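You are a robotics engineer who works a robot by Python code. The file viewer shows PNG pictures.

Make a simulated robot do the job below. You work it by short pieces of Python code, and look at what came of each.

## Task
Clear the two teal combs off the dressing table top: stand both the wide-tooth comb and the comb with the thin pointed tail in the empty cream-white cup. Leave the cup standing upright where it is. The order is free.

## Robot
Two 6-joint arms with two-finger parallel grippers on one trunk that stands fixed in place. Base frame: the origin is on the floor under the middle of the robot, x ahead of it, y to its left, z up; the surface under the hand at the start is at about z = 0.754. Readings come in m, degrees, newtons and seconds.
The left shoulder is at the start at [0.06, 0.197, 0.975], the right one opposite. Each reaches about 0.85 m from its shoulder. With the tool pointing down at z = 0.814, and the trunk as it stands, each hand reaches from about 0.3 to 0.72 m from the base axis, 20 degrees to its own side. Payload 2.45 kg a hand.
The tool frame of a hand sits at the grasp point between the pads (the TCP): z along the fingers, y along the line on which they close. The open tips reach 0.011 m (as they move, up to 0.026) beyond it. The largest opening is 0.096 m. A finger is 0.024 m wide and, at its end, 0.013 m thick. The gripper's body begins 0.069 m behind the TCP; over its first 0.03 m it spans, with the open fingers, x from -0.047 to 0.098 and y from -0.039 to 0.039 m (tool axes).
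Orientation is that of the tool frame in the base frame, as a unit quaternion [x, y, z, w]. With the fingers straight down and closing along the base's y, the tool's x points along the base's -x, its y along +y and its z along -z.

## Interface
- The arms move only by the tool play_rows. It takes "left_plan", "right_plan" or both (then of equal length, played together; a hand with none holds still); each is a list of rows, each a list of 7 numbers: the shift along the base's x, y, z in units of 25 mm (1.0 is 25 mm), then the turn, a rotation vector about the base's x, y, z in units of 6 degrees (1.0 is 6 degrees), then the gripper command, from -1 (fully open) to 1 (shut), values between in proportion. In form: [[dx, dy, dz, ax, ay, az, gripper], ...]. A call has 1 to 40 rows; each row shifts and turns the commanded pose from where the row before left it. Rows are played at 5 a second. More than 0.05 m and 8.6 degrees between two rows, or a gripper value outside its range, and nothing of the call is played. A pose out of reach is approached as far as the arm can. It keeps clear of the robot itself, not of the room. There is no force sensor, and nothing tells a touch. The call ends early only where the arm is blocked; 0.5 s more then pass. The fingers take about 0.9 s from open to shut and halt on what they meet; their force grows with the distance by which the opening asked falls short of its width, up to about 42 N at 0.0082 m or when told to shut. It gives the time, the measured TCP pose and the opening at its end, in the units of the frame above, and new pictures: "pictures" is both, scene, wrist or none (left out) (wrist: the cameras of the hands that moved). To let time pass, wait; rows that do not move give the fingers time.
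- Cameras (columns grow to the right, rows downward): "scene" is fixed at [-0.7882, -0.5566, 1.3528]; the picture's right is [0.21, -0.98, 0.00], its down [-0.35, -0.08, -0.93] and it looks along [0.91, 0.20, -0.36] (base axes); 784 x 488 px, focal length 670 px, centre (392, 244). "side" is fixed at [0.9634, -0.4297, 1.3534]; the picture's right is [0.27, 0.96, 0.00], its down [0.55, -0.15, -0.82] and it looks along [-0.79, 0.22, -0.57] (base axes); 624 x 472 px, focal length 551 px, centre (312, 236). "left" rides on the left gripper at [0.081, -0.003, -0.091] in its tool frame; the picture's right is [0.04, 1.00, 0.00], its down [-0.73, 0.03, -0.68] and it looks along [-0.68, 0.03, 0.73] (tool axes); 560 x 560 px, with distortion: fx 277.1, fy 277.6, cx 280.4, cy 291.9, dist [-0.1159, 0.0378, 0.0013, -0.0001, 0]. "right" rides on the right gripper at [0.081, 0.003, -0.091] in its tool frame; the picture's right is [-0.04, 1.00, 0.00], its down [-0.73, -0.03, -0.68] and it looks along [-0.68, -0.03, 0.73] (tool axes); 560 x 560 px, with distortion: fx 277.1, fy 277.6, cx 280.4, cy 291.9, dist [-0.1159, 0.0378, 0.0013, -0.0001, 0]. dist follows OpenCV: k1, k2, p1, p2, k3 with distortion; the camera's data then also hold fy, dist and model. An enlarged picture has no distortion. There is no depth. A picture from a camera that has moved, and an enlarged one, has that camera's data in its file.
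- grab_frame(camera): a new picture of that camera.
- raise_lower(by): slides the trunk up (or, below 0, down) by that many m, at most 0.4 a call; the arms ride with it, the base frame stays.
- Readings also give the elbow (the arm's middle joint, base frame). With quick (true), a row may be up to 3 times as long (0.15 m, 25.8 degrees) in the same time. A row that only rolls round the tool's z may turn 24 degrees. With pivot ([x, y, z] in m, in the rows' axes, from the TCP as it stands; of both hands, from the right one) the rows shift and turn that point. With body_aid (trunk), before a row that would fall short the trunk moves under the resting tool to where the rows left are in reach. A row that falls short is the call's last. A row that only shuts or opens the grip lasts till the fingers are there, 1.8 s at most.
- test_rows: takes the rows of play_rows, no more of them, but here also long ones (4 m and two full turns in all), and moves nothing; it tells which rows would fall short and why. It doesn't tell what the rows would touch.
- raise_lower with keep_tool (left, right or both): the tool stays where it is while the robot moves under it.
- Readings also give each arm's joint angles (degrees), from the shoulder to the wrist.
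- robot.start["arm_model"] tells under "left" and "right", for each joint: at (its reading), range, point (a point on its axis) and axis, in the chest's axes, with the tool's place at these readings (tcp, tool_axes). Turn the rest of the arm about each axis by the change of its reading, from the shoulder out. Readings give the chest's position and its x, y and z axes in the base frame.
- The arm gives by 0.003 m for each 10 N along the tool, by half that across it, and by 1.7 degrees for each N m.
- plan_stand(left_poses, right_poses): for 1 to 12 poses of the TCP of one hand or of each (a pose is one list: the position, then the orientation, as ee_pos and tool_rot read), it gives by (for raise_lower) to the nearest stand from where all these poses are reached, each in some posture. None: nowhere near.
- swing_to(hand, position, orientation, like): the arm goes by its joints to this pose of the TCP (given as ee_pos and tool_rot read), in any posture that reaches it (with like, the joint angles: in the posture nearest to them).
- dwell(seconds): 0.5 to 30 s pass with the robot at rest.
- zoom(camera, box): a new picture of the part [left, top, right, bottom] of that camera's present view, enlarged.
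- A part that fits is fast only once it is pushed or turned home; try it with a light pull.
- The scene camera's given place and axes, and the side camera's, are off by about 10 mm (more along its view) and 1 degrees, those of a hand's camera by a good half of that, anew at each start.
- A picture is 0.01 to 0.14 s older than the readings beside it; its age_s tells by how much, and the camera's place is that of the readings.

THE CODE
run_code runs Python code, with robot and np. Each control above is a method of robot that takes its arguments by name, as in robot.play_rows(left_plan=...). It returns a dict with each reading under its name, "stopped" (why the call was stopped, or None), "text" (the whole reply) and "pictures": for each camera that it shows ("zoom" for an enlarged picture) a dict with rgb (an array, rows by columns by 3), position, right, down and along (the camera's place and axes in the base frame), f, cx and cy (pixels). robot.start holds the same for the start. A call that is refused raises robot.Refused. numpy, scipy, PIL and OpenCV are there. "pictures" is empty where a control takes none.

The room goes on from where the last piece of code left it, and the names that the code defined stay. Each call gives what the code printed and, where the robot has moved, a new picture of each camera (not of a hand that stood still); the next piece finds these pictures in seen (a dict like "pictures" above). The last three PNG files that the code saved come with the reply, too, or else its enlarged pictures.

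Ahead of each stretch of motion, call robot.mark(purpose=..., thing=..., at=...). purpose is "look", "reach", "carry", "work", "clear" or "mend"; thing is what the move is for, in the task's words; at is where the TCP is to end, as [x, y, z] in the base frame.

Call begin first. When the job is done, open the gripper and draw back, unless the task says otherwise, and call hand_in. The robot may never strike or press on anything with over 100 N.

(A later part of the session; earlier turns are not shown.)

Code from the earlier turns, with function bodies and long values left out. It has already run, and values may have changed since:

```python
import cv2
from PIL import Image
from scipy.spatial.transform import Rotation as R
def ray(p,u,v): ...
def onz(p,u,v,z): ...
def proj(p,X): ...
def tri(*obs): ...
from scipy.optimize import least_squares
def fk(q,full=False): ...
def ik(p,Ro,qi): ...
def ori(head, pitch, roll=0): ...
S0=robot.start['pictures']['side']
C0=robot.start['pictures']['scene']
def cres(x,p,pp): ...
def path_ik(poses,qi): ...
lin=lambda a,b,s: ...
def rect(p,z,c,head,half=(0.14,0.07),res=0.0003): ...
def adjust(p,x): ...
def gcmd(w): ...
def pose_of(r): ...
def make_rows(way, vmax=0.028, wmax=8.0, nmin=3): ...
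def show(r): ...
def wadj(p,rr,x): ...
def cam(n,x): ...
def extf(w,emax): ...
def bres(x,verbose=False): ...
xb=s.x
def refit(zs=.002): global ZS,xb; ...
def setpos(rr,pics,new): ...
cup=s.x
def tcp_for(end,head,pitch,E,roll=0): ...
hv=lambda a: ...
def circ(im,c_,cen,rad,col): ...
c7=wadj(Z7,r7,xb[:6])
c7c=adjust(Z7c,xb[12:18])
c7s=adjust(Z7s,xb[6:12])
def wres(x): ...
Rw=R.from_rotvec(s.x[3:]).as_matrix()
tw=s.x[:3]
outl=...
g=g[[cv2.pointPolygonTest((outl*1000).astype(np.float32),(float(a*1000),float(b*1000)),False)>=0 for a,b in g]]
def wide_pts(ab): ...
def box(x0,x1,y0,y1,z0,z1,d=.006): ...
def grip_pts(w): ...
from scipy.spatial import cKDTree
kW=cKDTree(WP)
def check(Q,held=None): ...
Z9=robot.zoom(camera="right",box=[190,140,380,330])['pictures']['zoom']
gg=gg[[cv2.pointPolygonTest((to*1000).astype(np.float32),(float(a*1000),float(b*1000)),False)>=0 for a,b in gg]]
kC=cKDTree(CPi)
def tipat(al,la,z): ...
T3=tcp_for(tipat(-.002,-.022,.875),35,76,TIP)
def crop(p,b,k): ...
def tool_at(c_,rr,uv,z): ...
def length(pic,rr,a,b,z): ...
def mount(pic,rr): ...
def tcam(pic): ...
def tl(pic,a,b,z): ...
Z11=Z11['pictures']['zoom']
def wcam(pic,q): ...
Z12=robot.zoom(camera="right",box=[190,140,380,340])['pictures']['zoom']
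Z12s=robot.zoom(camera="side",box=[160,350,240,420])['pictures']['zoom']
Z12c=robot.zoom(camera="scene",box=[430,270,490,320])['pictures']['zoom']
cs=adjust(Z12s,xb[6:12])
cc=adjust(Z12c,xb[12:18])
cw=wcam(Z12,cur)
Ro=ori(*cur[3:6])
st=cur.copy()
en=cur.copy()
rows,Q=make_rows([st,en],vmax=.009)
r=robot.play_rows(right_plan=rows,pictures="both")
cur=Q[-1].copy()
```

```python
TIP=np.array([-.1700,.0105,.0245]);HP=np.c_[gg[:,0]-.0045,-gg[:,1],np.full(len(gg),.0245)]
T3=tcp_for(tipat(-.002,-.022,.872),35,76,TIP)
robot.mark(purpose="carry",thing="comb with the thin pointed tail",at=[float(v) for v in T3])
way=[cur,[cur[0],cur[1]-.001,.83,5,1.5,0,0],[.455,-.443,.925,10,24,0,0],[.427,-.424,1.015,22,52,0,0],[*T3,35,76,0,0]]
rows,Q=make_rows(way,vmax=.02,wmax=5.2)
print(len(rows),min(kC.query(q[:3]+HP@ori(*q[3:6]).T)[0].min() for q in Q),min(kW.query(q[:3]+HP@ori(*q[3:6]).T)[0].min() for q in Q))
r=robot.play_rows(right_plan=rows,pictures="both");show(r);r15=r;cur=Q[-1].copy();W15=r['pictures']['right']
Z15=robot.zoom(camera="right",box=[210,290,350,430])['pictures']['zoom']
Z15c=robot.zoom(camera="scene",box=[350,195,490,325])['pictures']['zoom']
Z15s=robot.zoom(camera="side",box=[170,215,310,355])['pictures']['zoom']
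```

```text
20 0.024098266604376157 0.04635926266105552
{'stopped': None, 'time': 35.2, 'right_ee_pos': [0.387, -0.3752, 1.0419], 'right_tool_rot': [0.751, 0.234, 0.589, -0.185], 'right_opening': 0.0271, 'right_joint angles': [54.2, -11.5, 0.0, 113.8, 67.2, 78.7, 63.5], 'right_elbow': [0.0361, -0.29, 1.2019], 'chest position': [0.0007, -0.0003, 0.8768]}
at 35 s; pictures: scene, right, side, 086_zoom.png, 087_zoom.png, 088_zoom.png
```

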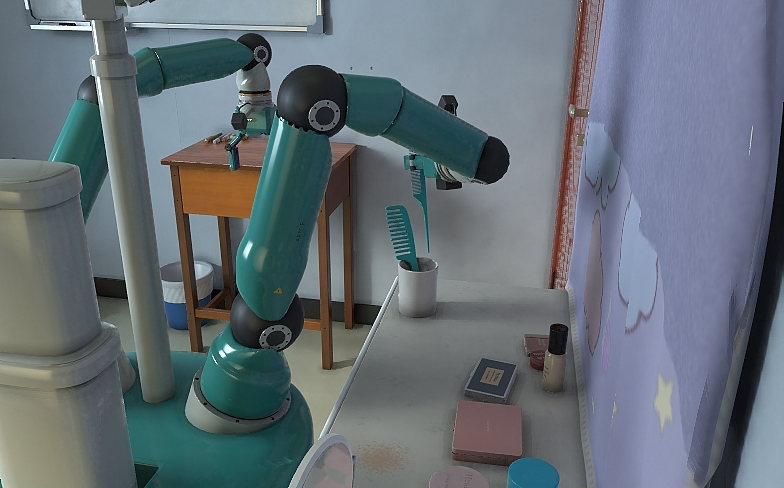

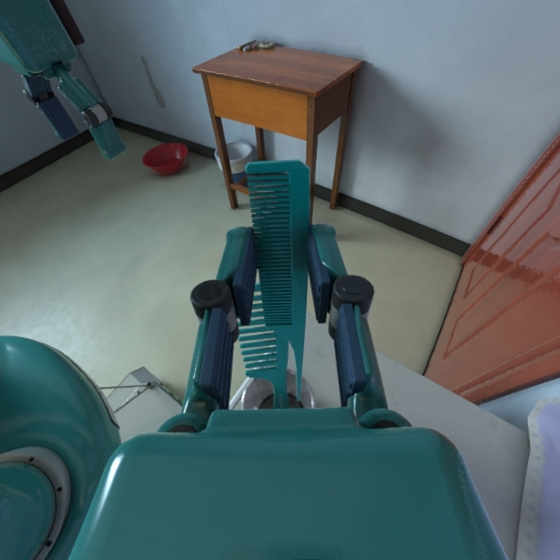

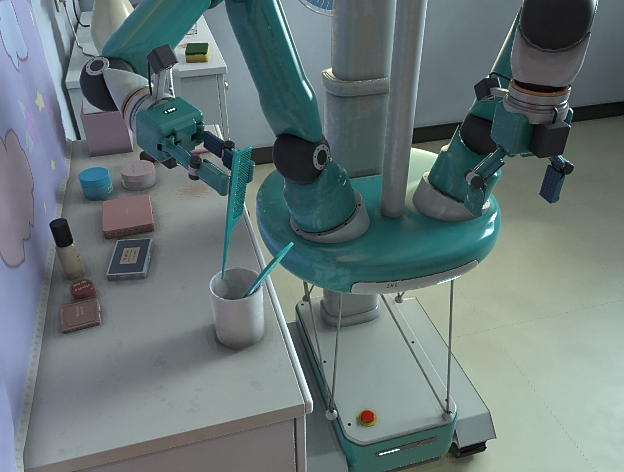

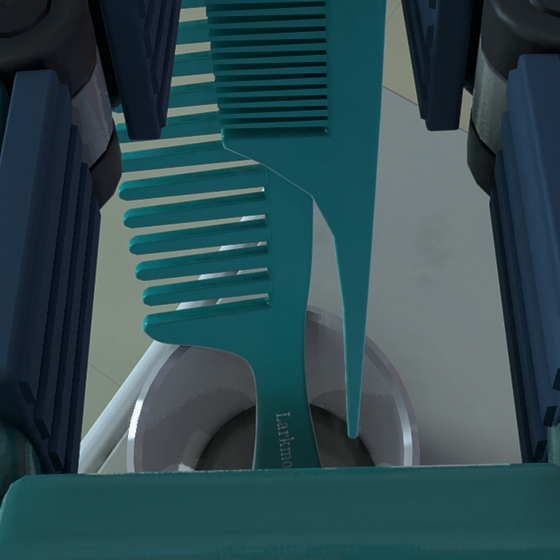

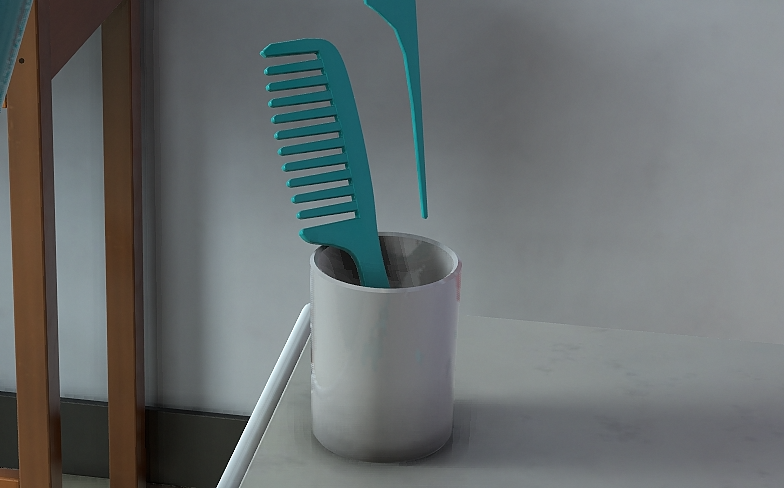

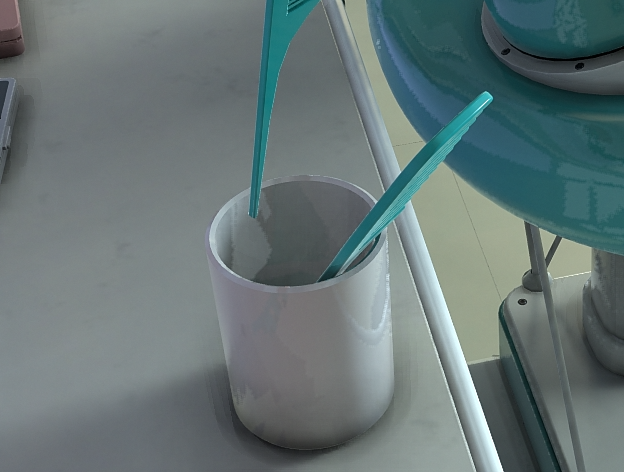

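```python
cw=wcam(Z15,cur);cc=adjust(Z15c,xb[12:18]);cs=adjust(Z15s,xb[6:12]);Ro=ori(*cur[3:6])
e,res=tri((cw,353,437),(cc,425,218),(cs,253,217));print('tip',e,res,'tool',Ro.T@(e-cur[:3]),'pred',cur[:3]+Ro@TIP)
rim15=[(127,465),(131,415),(150,372),(310,306),(350,323),(390,363),(412,410),(419,460)]
s=least_squares(lambda x:cres(np.r_[x[:2],cup[2],x[2]],cw,rim15),[.366,-.375,.037]);print('rim in wrist view',s.x,np.std(s.fun))
obs={'in_end':[(c7,280,27),(c7c,296,95),(cc,317,52)],'in_h':[(c7,306,271),(c7c,328,237),(cc,355,218),(cw,270,306)],'tooth_e':[(c7,183,31),(c7c,246,96),(c7s,472,148),(cc,261,54),(cs,491,95)],'tooth_1':[(c7,226,293),(c7c,279,252),(cc,300,237),(cw,143,325)]}
s=least_squares(wres,np.r_[tw,R.from_matrix(Rw).as_rotvec()]);print(s.fun.round(1))
Rw=R.from_rotvec(s.x[3:]).as_matrix();tw=s.x[:3];WP=wide_pts(g);kW=cKDTree(WP);ax=Rw@hv(26.5)
print('lean',np.degrees(np.arccos(ax[2])),'azimuth',np.degrees(np.arctan2(ax[1],ax[0])),'end',wide_pts(outl[:1]))
ims=[]
for c_ in (cw,cc,cs):
    im=c_['rgb'].copy();circ(im,c_,cup[:3],cup[3],(255,0,0));circ(im,c_,[*cup[:2],.760],.03,(255,255,0))
    cv2.polylines(im,[proj(c_,wide_pts(outl)).astype(np.int32)],True,(255,255,255),1)
    for u,v in proj(c_,[cur[:3]+Ro@TIP]):cv2.circle(im,(int(u),int(v)),3,(255,0,255),1)
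    ims.append(im)
Image.fromarray(np.hstack([ims[0][90:560,100:480],ims[1][10:480,240:540],ims[2][:470,180:510]])).resize((1515,705)).save('r1.png')
T4=tcp_for(tipat(-.008,-.024,.761),37,73,TIP,-1)
way=[cur,[*tcp_for(tipat(-.003,-.023,.82),36,76,TIP),36,76,0,0],[*T4,37,73,-1,0]]
rows,Q=make_rows(way,vmax=.015);check(Q,HP)
```

```text
tip [ 0.3772 -0.3934  0.8677] [0.0006 0.0002 0.0007] tool [-0.1741  0.0101  0.0255] pred [ 0.3775 -0.3937  0.872 ]
rim in wrist view [ 0.3671 -0.3745  0.0379] 0.00014655724832587642
[ 2.7  5.6 -1.2 -2.4  0.3 -1.4  0.   2.8 -0.  -0.4  0.7 -1.4  0.1 -2.7
  2.3  4.2  0.2 -2.6  4.  -1.9  0.2 -2.5  3.2 -1.9 -1.5  3.7 -0.6 -1.3
 -1.6 -4.   2.3 -0.5]
lean 32.6261669200645 azimuth 34.19508440333479 end [[ 0.3443 -0.3904  0.756 ]]
[ 0.386 -0.375  1.043 35.    76.     0.   ] hand: comb 0.102 cup 0.168 held: comb 0.044 cup 0.027 zmin 0.872 [ 54. -11. 114.  67.  79.  63.]
[ 0.386 -0.375  1.037 35.111 76.     0.   ] hand: comb 0.098 cup 0.163 held: comb 0.041 cup 0.022 zmin 0.867 [ 55. -11. 114.  67.  79.  62.]
[ 0.385 -0.376  1.026 35.331 76.     0.   ] hand: comb 0.089 cup 0.152 held: comb 0.037 cup 0.013 zmin 0.856 [ 55. -10. 115.  67.  79.  60.]
[ 0.385 -0.376  1.013 35.597 76.     0.   ] hand: comb 0.078 cup 0.138 held: comb 0.030 cup 0.010 zmin 0.842 [ 56.  -9. 117.  67.  78.  57.]
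[ 0.385 -0.376  0.999 35.854 76.     0.   ] hand: comb 0.069 cup 0.125 held: comb 0.023 cup 0.010 zmin 0.828 [ 56.  -7. 118.  68.  78.  55.]
[ 0.385 -0.376  0.985 36.1   75.963 -0.012] hand: comb 0.060 cup 0.112 held: comb 0.017 cup 0.010 zmin 0.814 [ 57.  -6. 119.  68.  78.  52.]
[ 0.385 -0.376  0.972 36.338 75.595 -0.135] hand: comb 0.053 cup 0.099 held: comb 0.012 cup 0.009 zmin 0.801 [ 57.  -5. 120.  68.  77.  49.]
[ 0.386 -0.375  0.958 36.568 74.913 -0.362] hand: comb 0.045 cup 0.087 held: comb 0.009 cup 0.008 zmin 0.787 [ 57.  -3. 121.  67.  76.  47.]
[ 0.386 -0.374  0.944 36.789 74.016 -0.661] hand: comb 0.037 cup 0.075 held: comb 0.009 cup 0.006 zmin 0.774 [ 57.  -2. 122.  67.  75.  45.]
[ 0.386 -0.373  0.935 36.931 73.346 -0.885] hand: comb 0.031 cup 0.067 held: comb 0.008 cup 0.005 zmin 0.765 [ 57.  -1. 123.  67.  74.  44.]
[ 0.387 -0.372  0.931 37.    73.    -1.   ] hand: comb 0.028 cup 0.063 held: comb 0.009 cup 0.004 zmin 0.761 [ 57.  -1. 123.  67.  73.  43.]
at 35 s; pictures: r1.png
```

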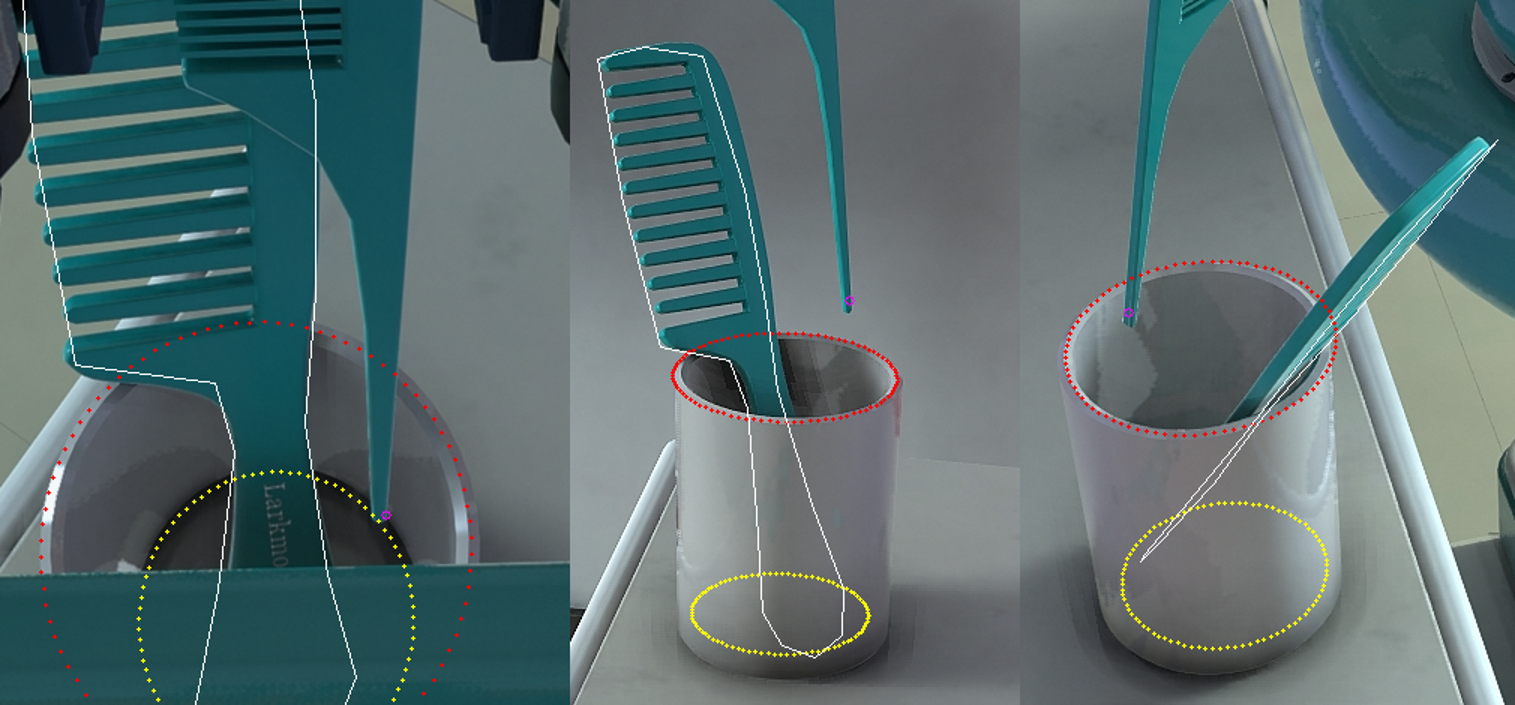

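```python
TIP=np.array([-.1735,.0102,.025])
T4=tcp_for(tipat(-.008,-.0235,.761),37,72.5,TIP,-1)
way=[cur,[*tcp_for(tipat(-.003,-.023,.82),36,76,TIP),36,76,0,0],[*T4,37,72.5,-1,0]]
rows,Q=make_rows(way,vmax=.015)
robot.mark(purpose="carry",thing="comb with the thin pointed tail",at=[float(v) for v in T4])
r=robot.play_rows(right_plan=rows,pictures="both");show(r);r16=r;cur=Q[-1].copy();print(cur)
Z16=robot.zoom(camera="right",box=[210,290,350,430])['pictures']['zoom']
Z16c=robot.zoom(camera="scene",box=[350,190,490,325])['pictures']['zoom']
Z16s=robot.zoom(camera="side",box=[165,205,315,355])['pictures']['zoom']
```

```text
{'stopped': None, 'time': 37.4, 'right_ee_pos': [0.3885, -0.3706, 0.9332], 'right_tool_rot': [0.763, 0.263, 0.561, -0.183], 'right_opening': 0.0271, 'right_joint angles': [56.4, -2.0, 0.0, 122.9, 66.3, 72.7, 44.5], 'right_elbow': [0.0718, -0.3327, 1.1846], 'chest position': [0.0008, -0.0005, 0.8768]}
[ 0.388  -0.3708  0.9338 37.     72.5    -1.      0.    ]
at 37 s; pictures: scene, right, side, 091_zoom.png, 092_zoom.png, 093_zoom.png
```

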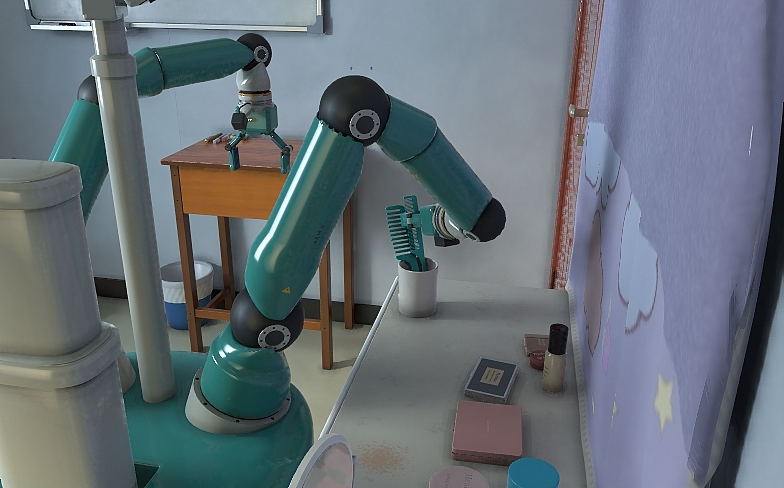

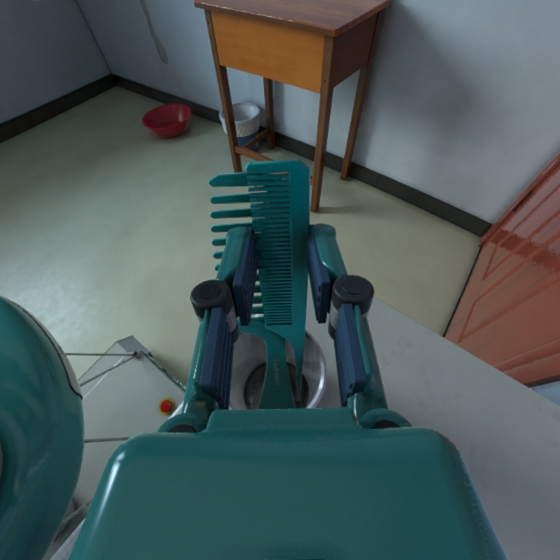

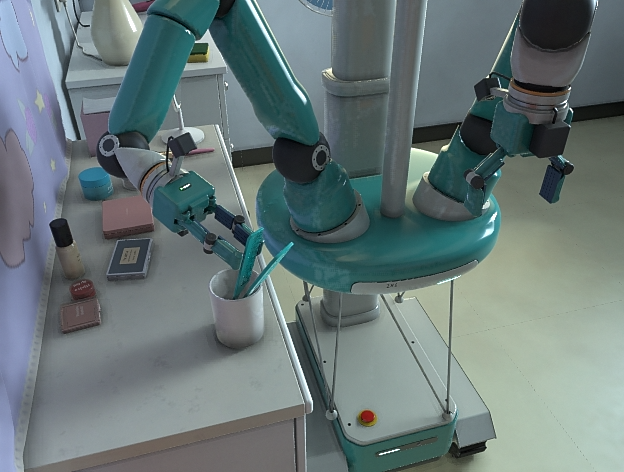

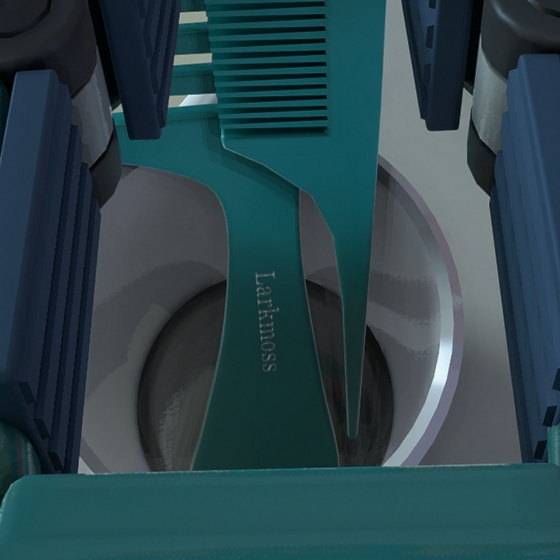

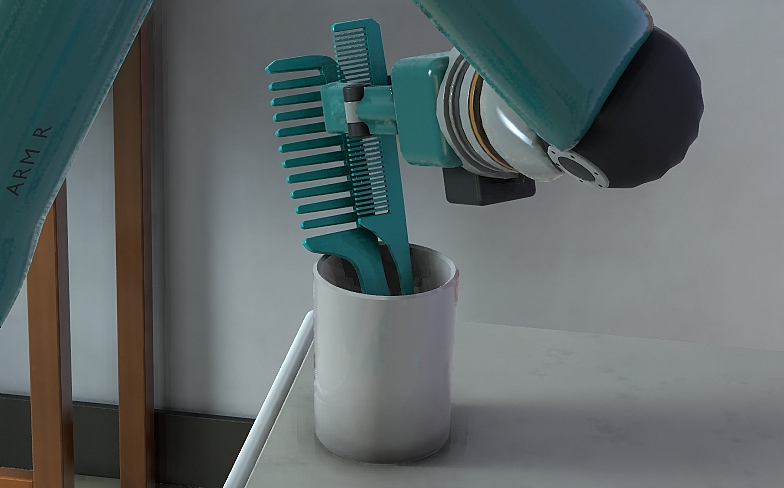

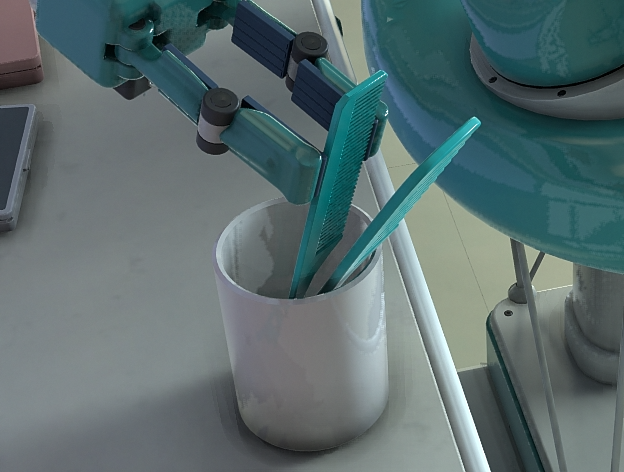

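```python
tz=ori(*cur[3:6])[:,2]
Tb=cur[:3]-.045*tz;Te=cur[:3]-.095*tz+[0,0,.035]
robot.mark(purpose="clear",thing="comb with the thin pointed tail",at=[float(v) for v in Te])
rows,Q=make_rows([[*cur[:6],.046],[*Tb,*cur[3:6],.06],[*Te,35,66,0,.096]],vmax=.022)
print(robot.test_rows(right_plan=rows)['text']);check(Q)
r=robot.play_rows(right_plan=[[0,0,0,0,0,0,gcmd(.034)],[0,0,0,0,0,0,gcmd(.046)]]+rows,pictures="both");show(r);r17=r;cur=Q[-1].copy()
Z17=robot.zoom(camera="right",box=[170,130,400,360])['pictures']['zoom']
Z17c=robot.zoom(camera="scene",box=[350,190,490,325])['pictures']['zoom']
Z17s=robot.zoom(camera="side",box=[165,205,315,355])['pictures']['zoom']
```

```text
every row is in reach
[ 0.388 -0.371  0.934 37.    72.5   -1.   ] hand: comb 0.025 cup 0.066 [ 56.  -2. 123.  67.  73.  44.]
[ 0.382 -0.375  0.935 37.    72.5   -1.   ] hand: comb 0.032 cup 0.068 [ 58.  -2. 123.  66.  74.  44.]
[ 0.371 -0.384  0.939 37.    72.5   -1.   ] hand: comb 0.047 cup 0.071 [ 61.  -2. 122.  64.  77.  44.]
[ 0.357 -0.394  0.945 37.    72.5   -1.   ] hand: comb 0.066 cup 0.078 [ 64.  -3. 120.  63.  80.  45.]
[ 0.344 -0.404  0.955 36.871 72.08  -0.935] hand: comb 0.086 cup 0.088 [ 66.  -4. 118.  61.  83.  47.]
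[ 0.333 -0.412  0.967 36.411 70.586 -0.706] hand: comb 0.106 cup 0.101 [ 68.  -5. 116.  59.  85.  49.]
[ 0.324 -0.419  0.982 35.754 68.449 -0.377] hand: comb 0.127 cup 0.118 [ 70.  -7. 114.  57.  87.  53.]
[ 0.318 -0.423  0.992 35.257 66.835 -0.128] hand: comb 0.141 cup 0.132 [ 70.  -9. 112.  56.  88.  56.]
[ 0.316 -0.425  0.997 35.    66.     0.   ] hand: comb 0.148 cup 0.139 [ 70.  -9. 111.  55.  88.  58.]
{'stopped': None, 'time': 40.7, 'right_ee_pos': [0.3153, -0.4235, 0.996], 'right_tool_rot': [0.8, 0.251, 0.519, -0.163], 'right_opening': 0.0956, 'right_joint angles': [70.3, -9.8, 0.0, 110.9, 55.4, 88.2, 57.9], 'right_elbow': [0.0549, -0.2945, 1.2004], 'chest position': [0.0008, -0.0005, 0.8768]}
at 41 s; pictures: scene, right, side, 097_zoom.png, 098_zoom.png, 099_zoom.png
```

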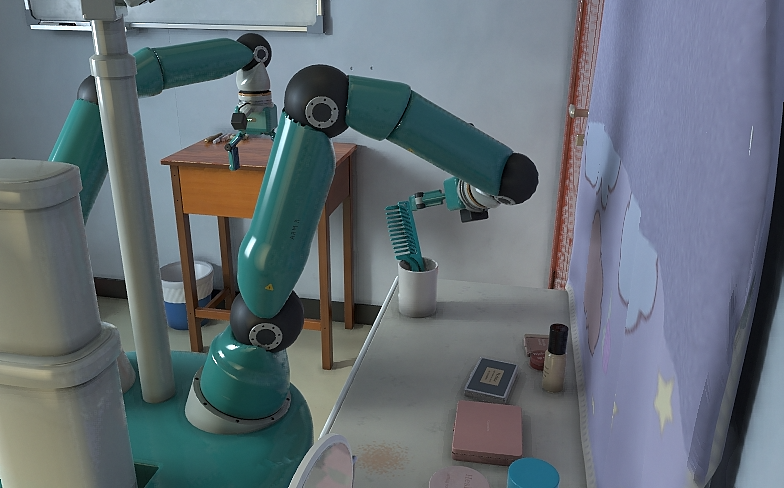

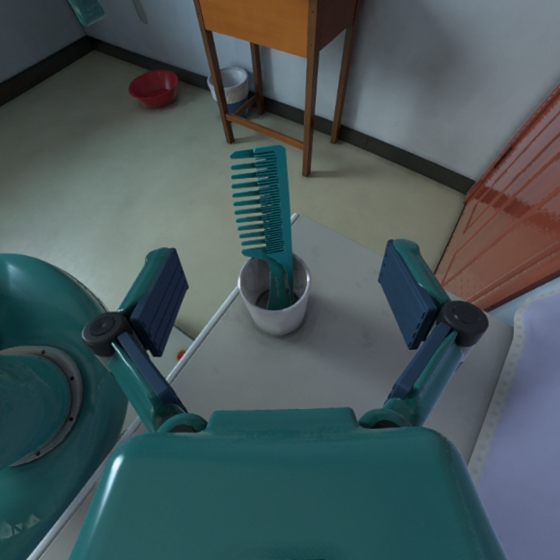

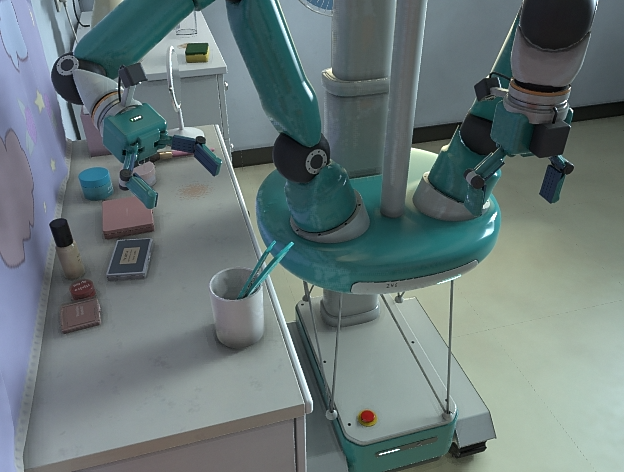

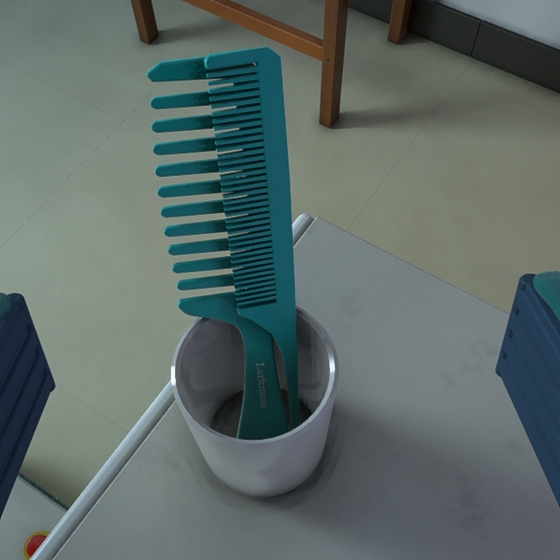

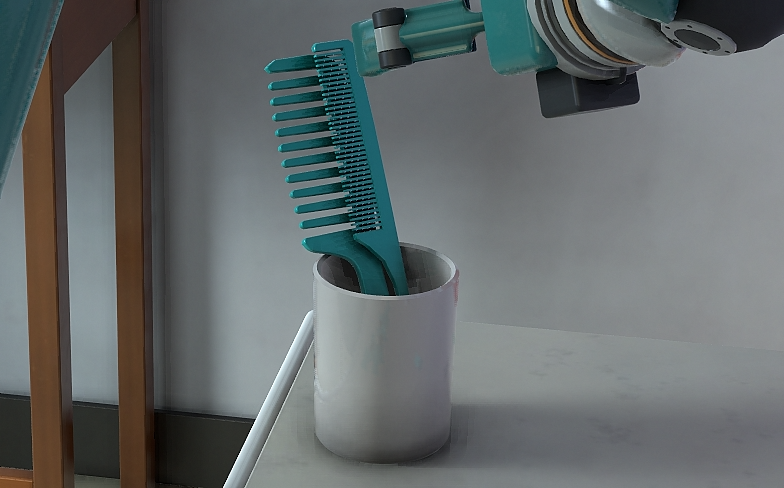

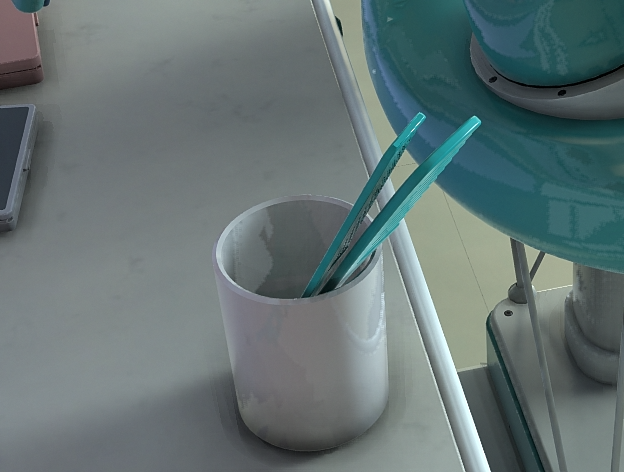

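```python
robot.dwell(seconds=2)
A1=robot.zoom(camera="side",box=[165,205,315,355])['pictures']['zoom']
print('change over the wait',np.abs(cv2.blur(A1['rgb'],(5,5)).astype(int)-cv2.blur(Z17s['rgb'],(5,5))).max())
Sn=robot.grab_frame(camera="side")['pictures']['side'];Cn=robot.grab_frame(camera="scene")['pictures']['scene']
Image.fromarray(np.hstack([crop(S0,(0,80,320,472),2),crop(Sn,(0,80,320,472),2)])).save('r1.png')
Image.fromarray(np.hstack([crop(C0,(290,190,610,488),2),crop(Cn,(290,190,610,488),2)])).save('r2.png')
cw=wcam(Z17,cur);cc=adjust(Z17c,xb[12:18]);cs=adjust(Z17s,xb[6:12])
a,_=tri((cw,257,62),(cc,343,49));b,_=tri((cw,276,303),(cc,381,230));d=(a-b)/np.linalg.norm(a-b)
top,_=tri((cw,206,58),(cc,314,45),(cs,422,115))
print('tail comb lean',np.degrees(np.arccos(d[2])),'top',top,'tip height about',top[2]-.212*d[2])
```

```text
change over the wait 33
tail comb lean 27.86769372863276 top [ 0.4208 -0.3266  0.9486] tip height about 0.7611570313828917
at 43 s; pictures: scene, side, r1.png, r2.png
```

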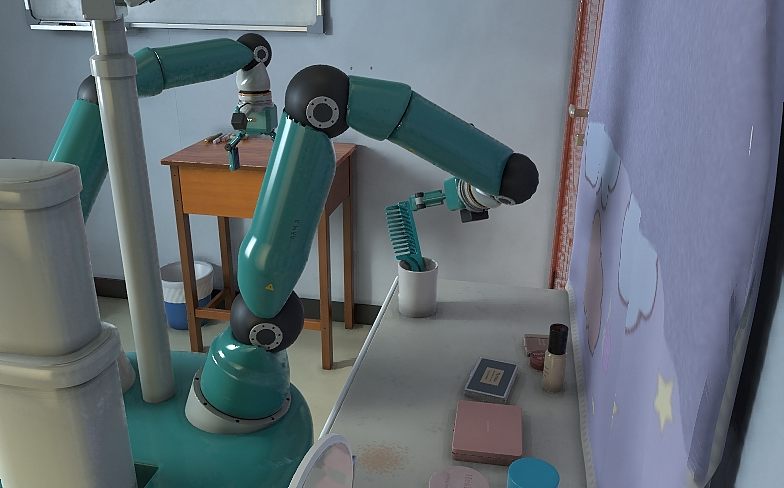

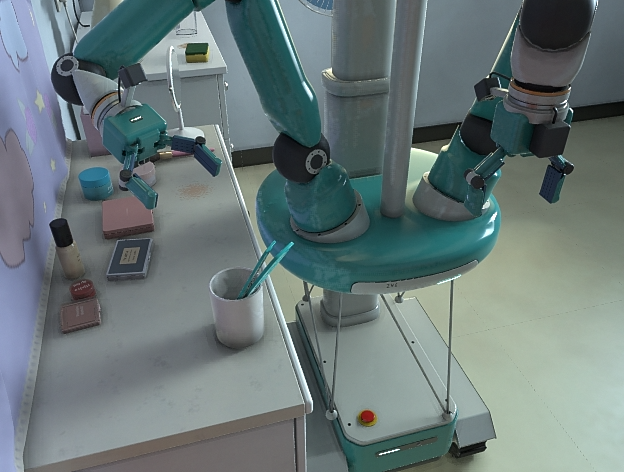

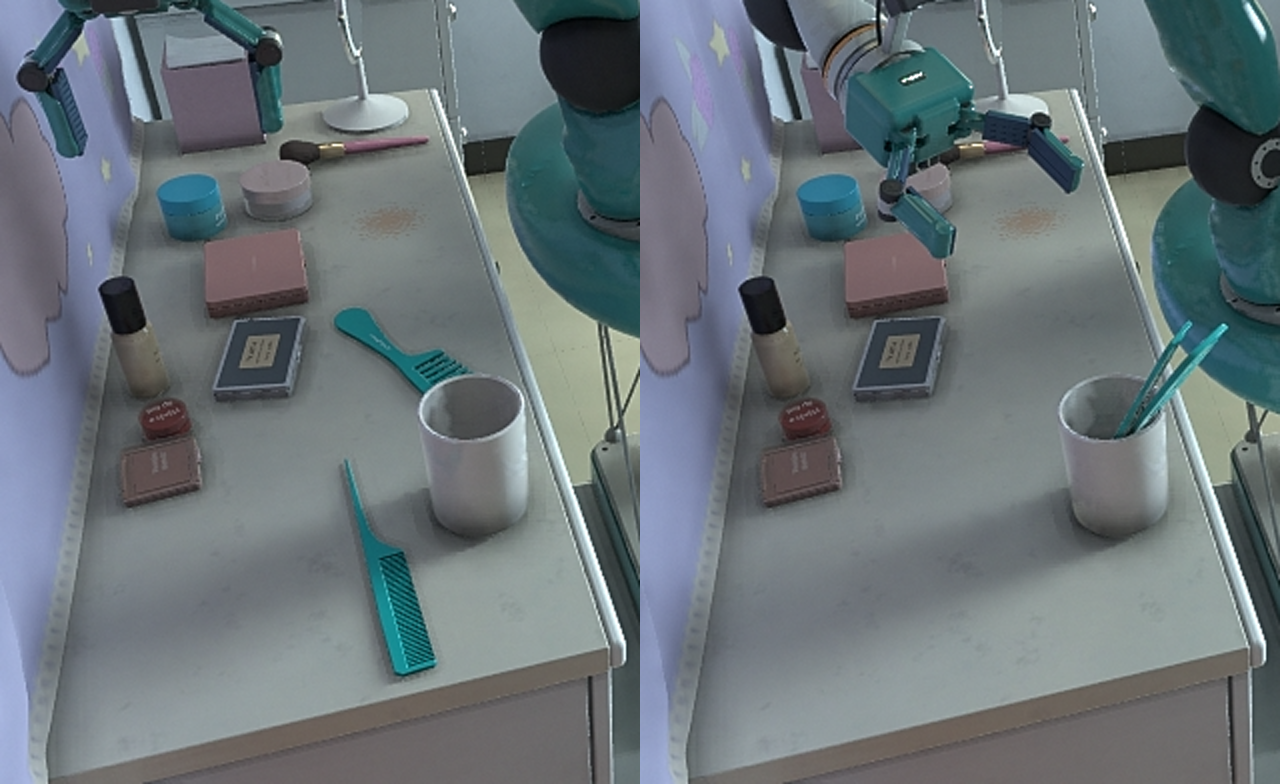

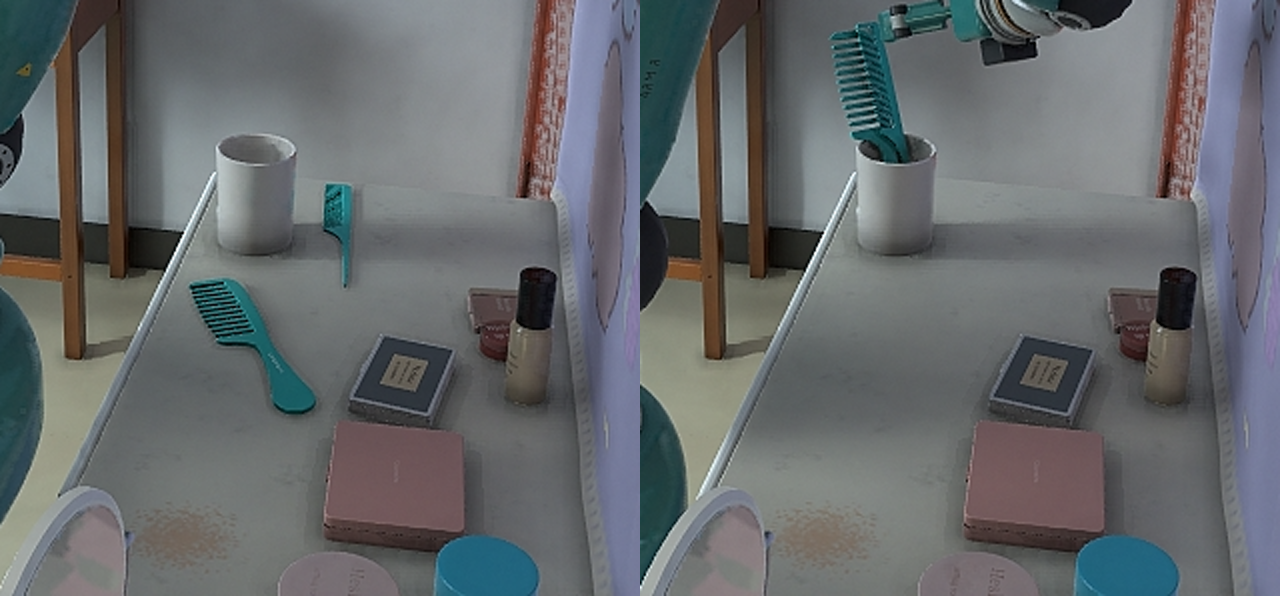

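```python
def dif(a,b): return np.abs(cv2.blur(a['rgb'],(5,5)).astype(int)-cv2.blur(b['rgb'],(5,5))).max(2)
D=dif(A1,Z17s);print('largest change at',np.unravel_index(D.argmax(),D.shape)[::-1],'round the combs',D[100:300,290:490].max())
robot.dwell(seconds=3)
A2=robot.zoom(camera="side",box=[165,205,315,355])['pictures']['zoom']
D2=dif(A2,A1);print('second wait',D2.max(),D2[100:300,290:490].max())
Image.fromarray(np.hstack([A2['rgb'],np.repeat(np.clip(D*6,0,255).astype(np.uint8)[...,None],3,2),np.repeat(np.clip(D2*6,0,255).astype(np.uint8)[...,None],3,2)])).save('r1.png')
```

```text
largest change at (np.int64(30), np.int64(12)) round the combs 7
second wait 3 2
at 46 s; pictures: scene, side, r1.png
```

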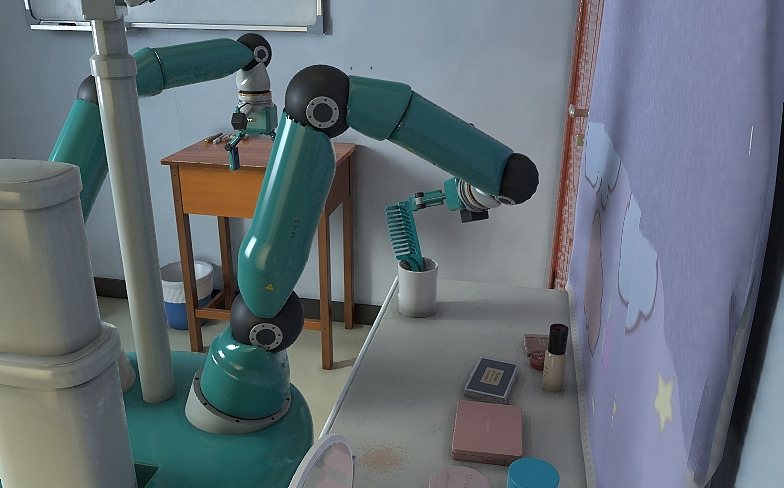

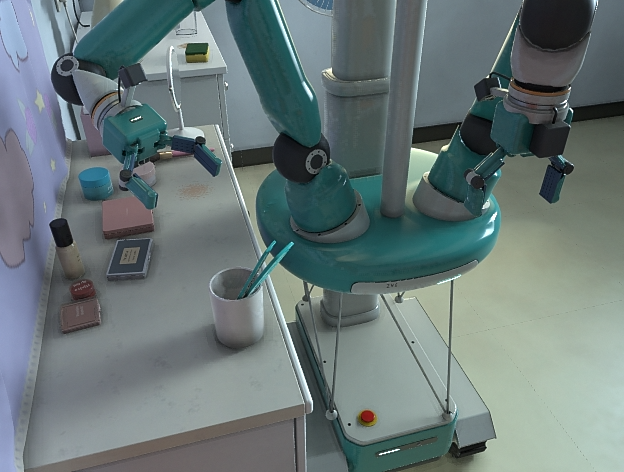

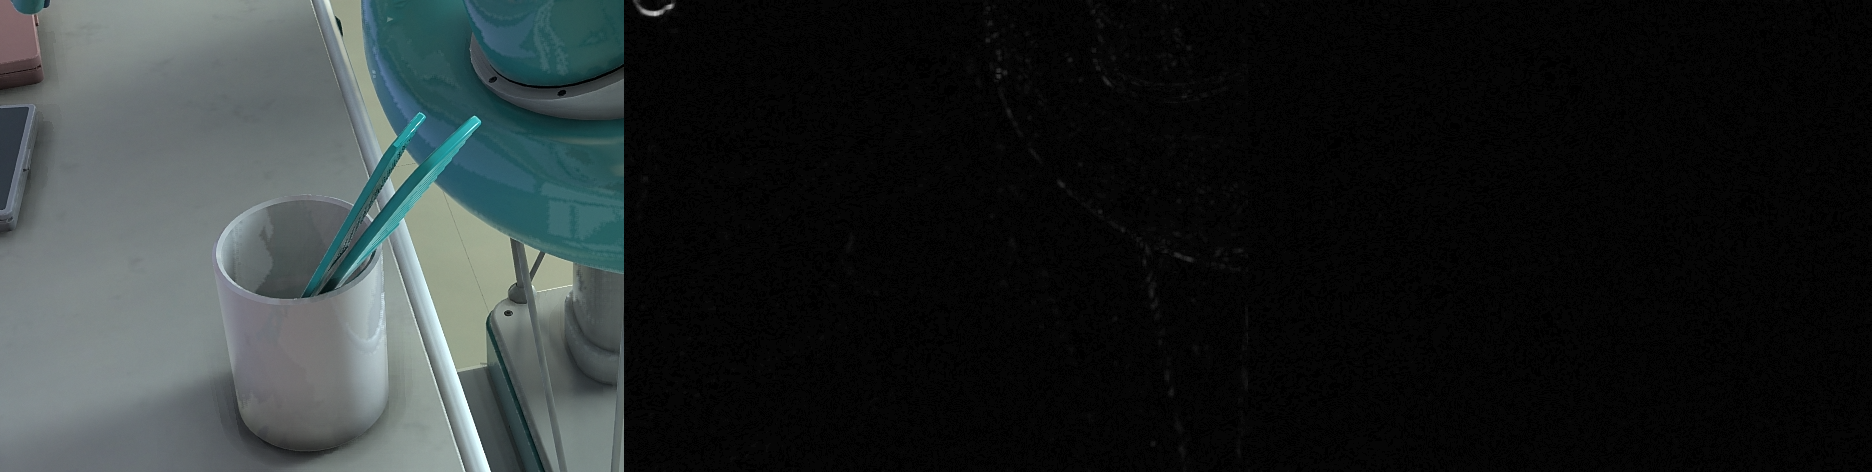

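Request:
hand_in()

```text
Handed in.
```

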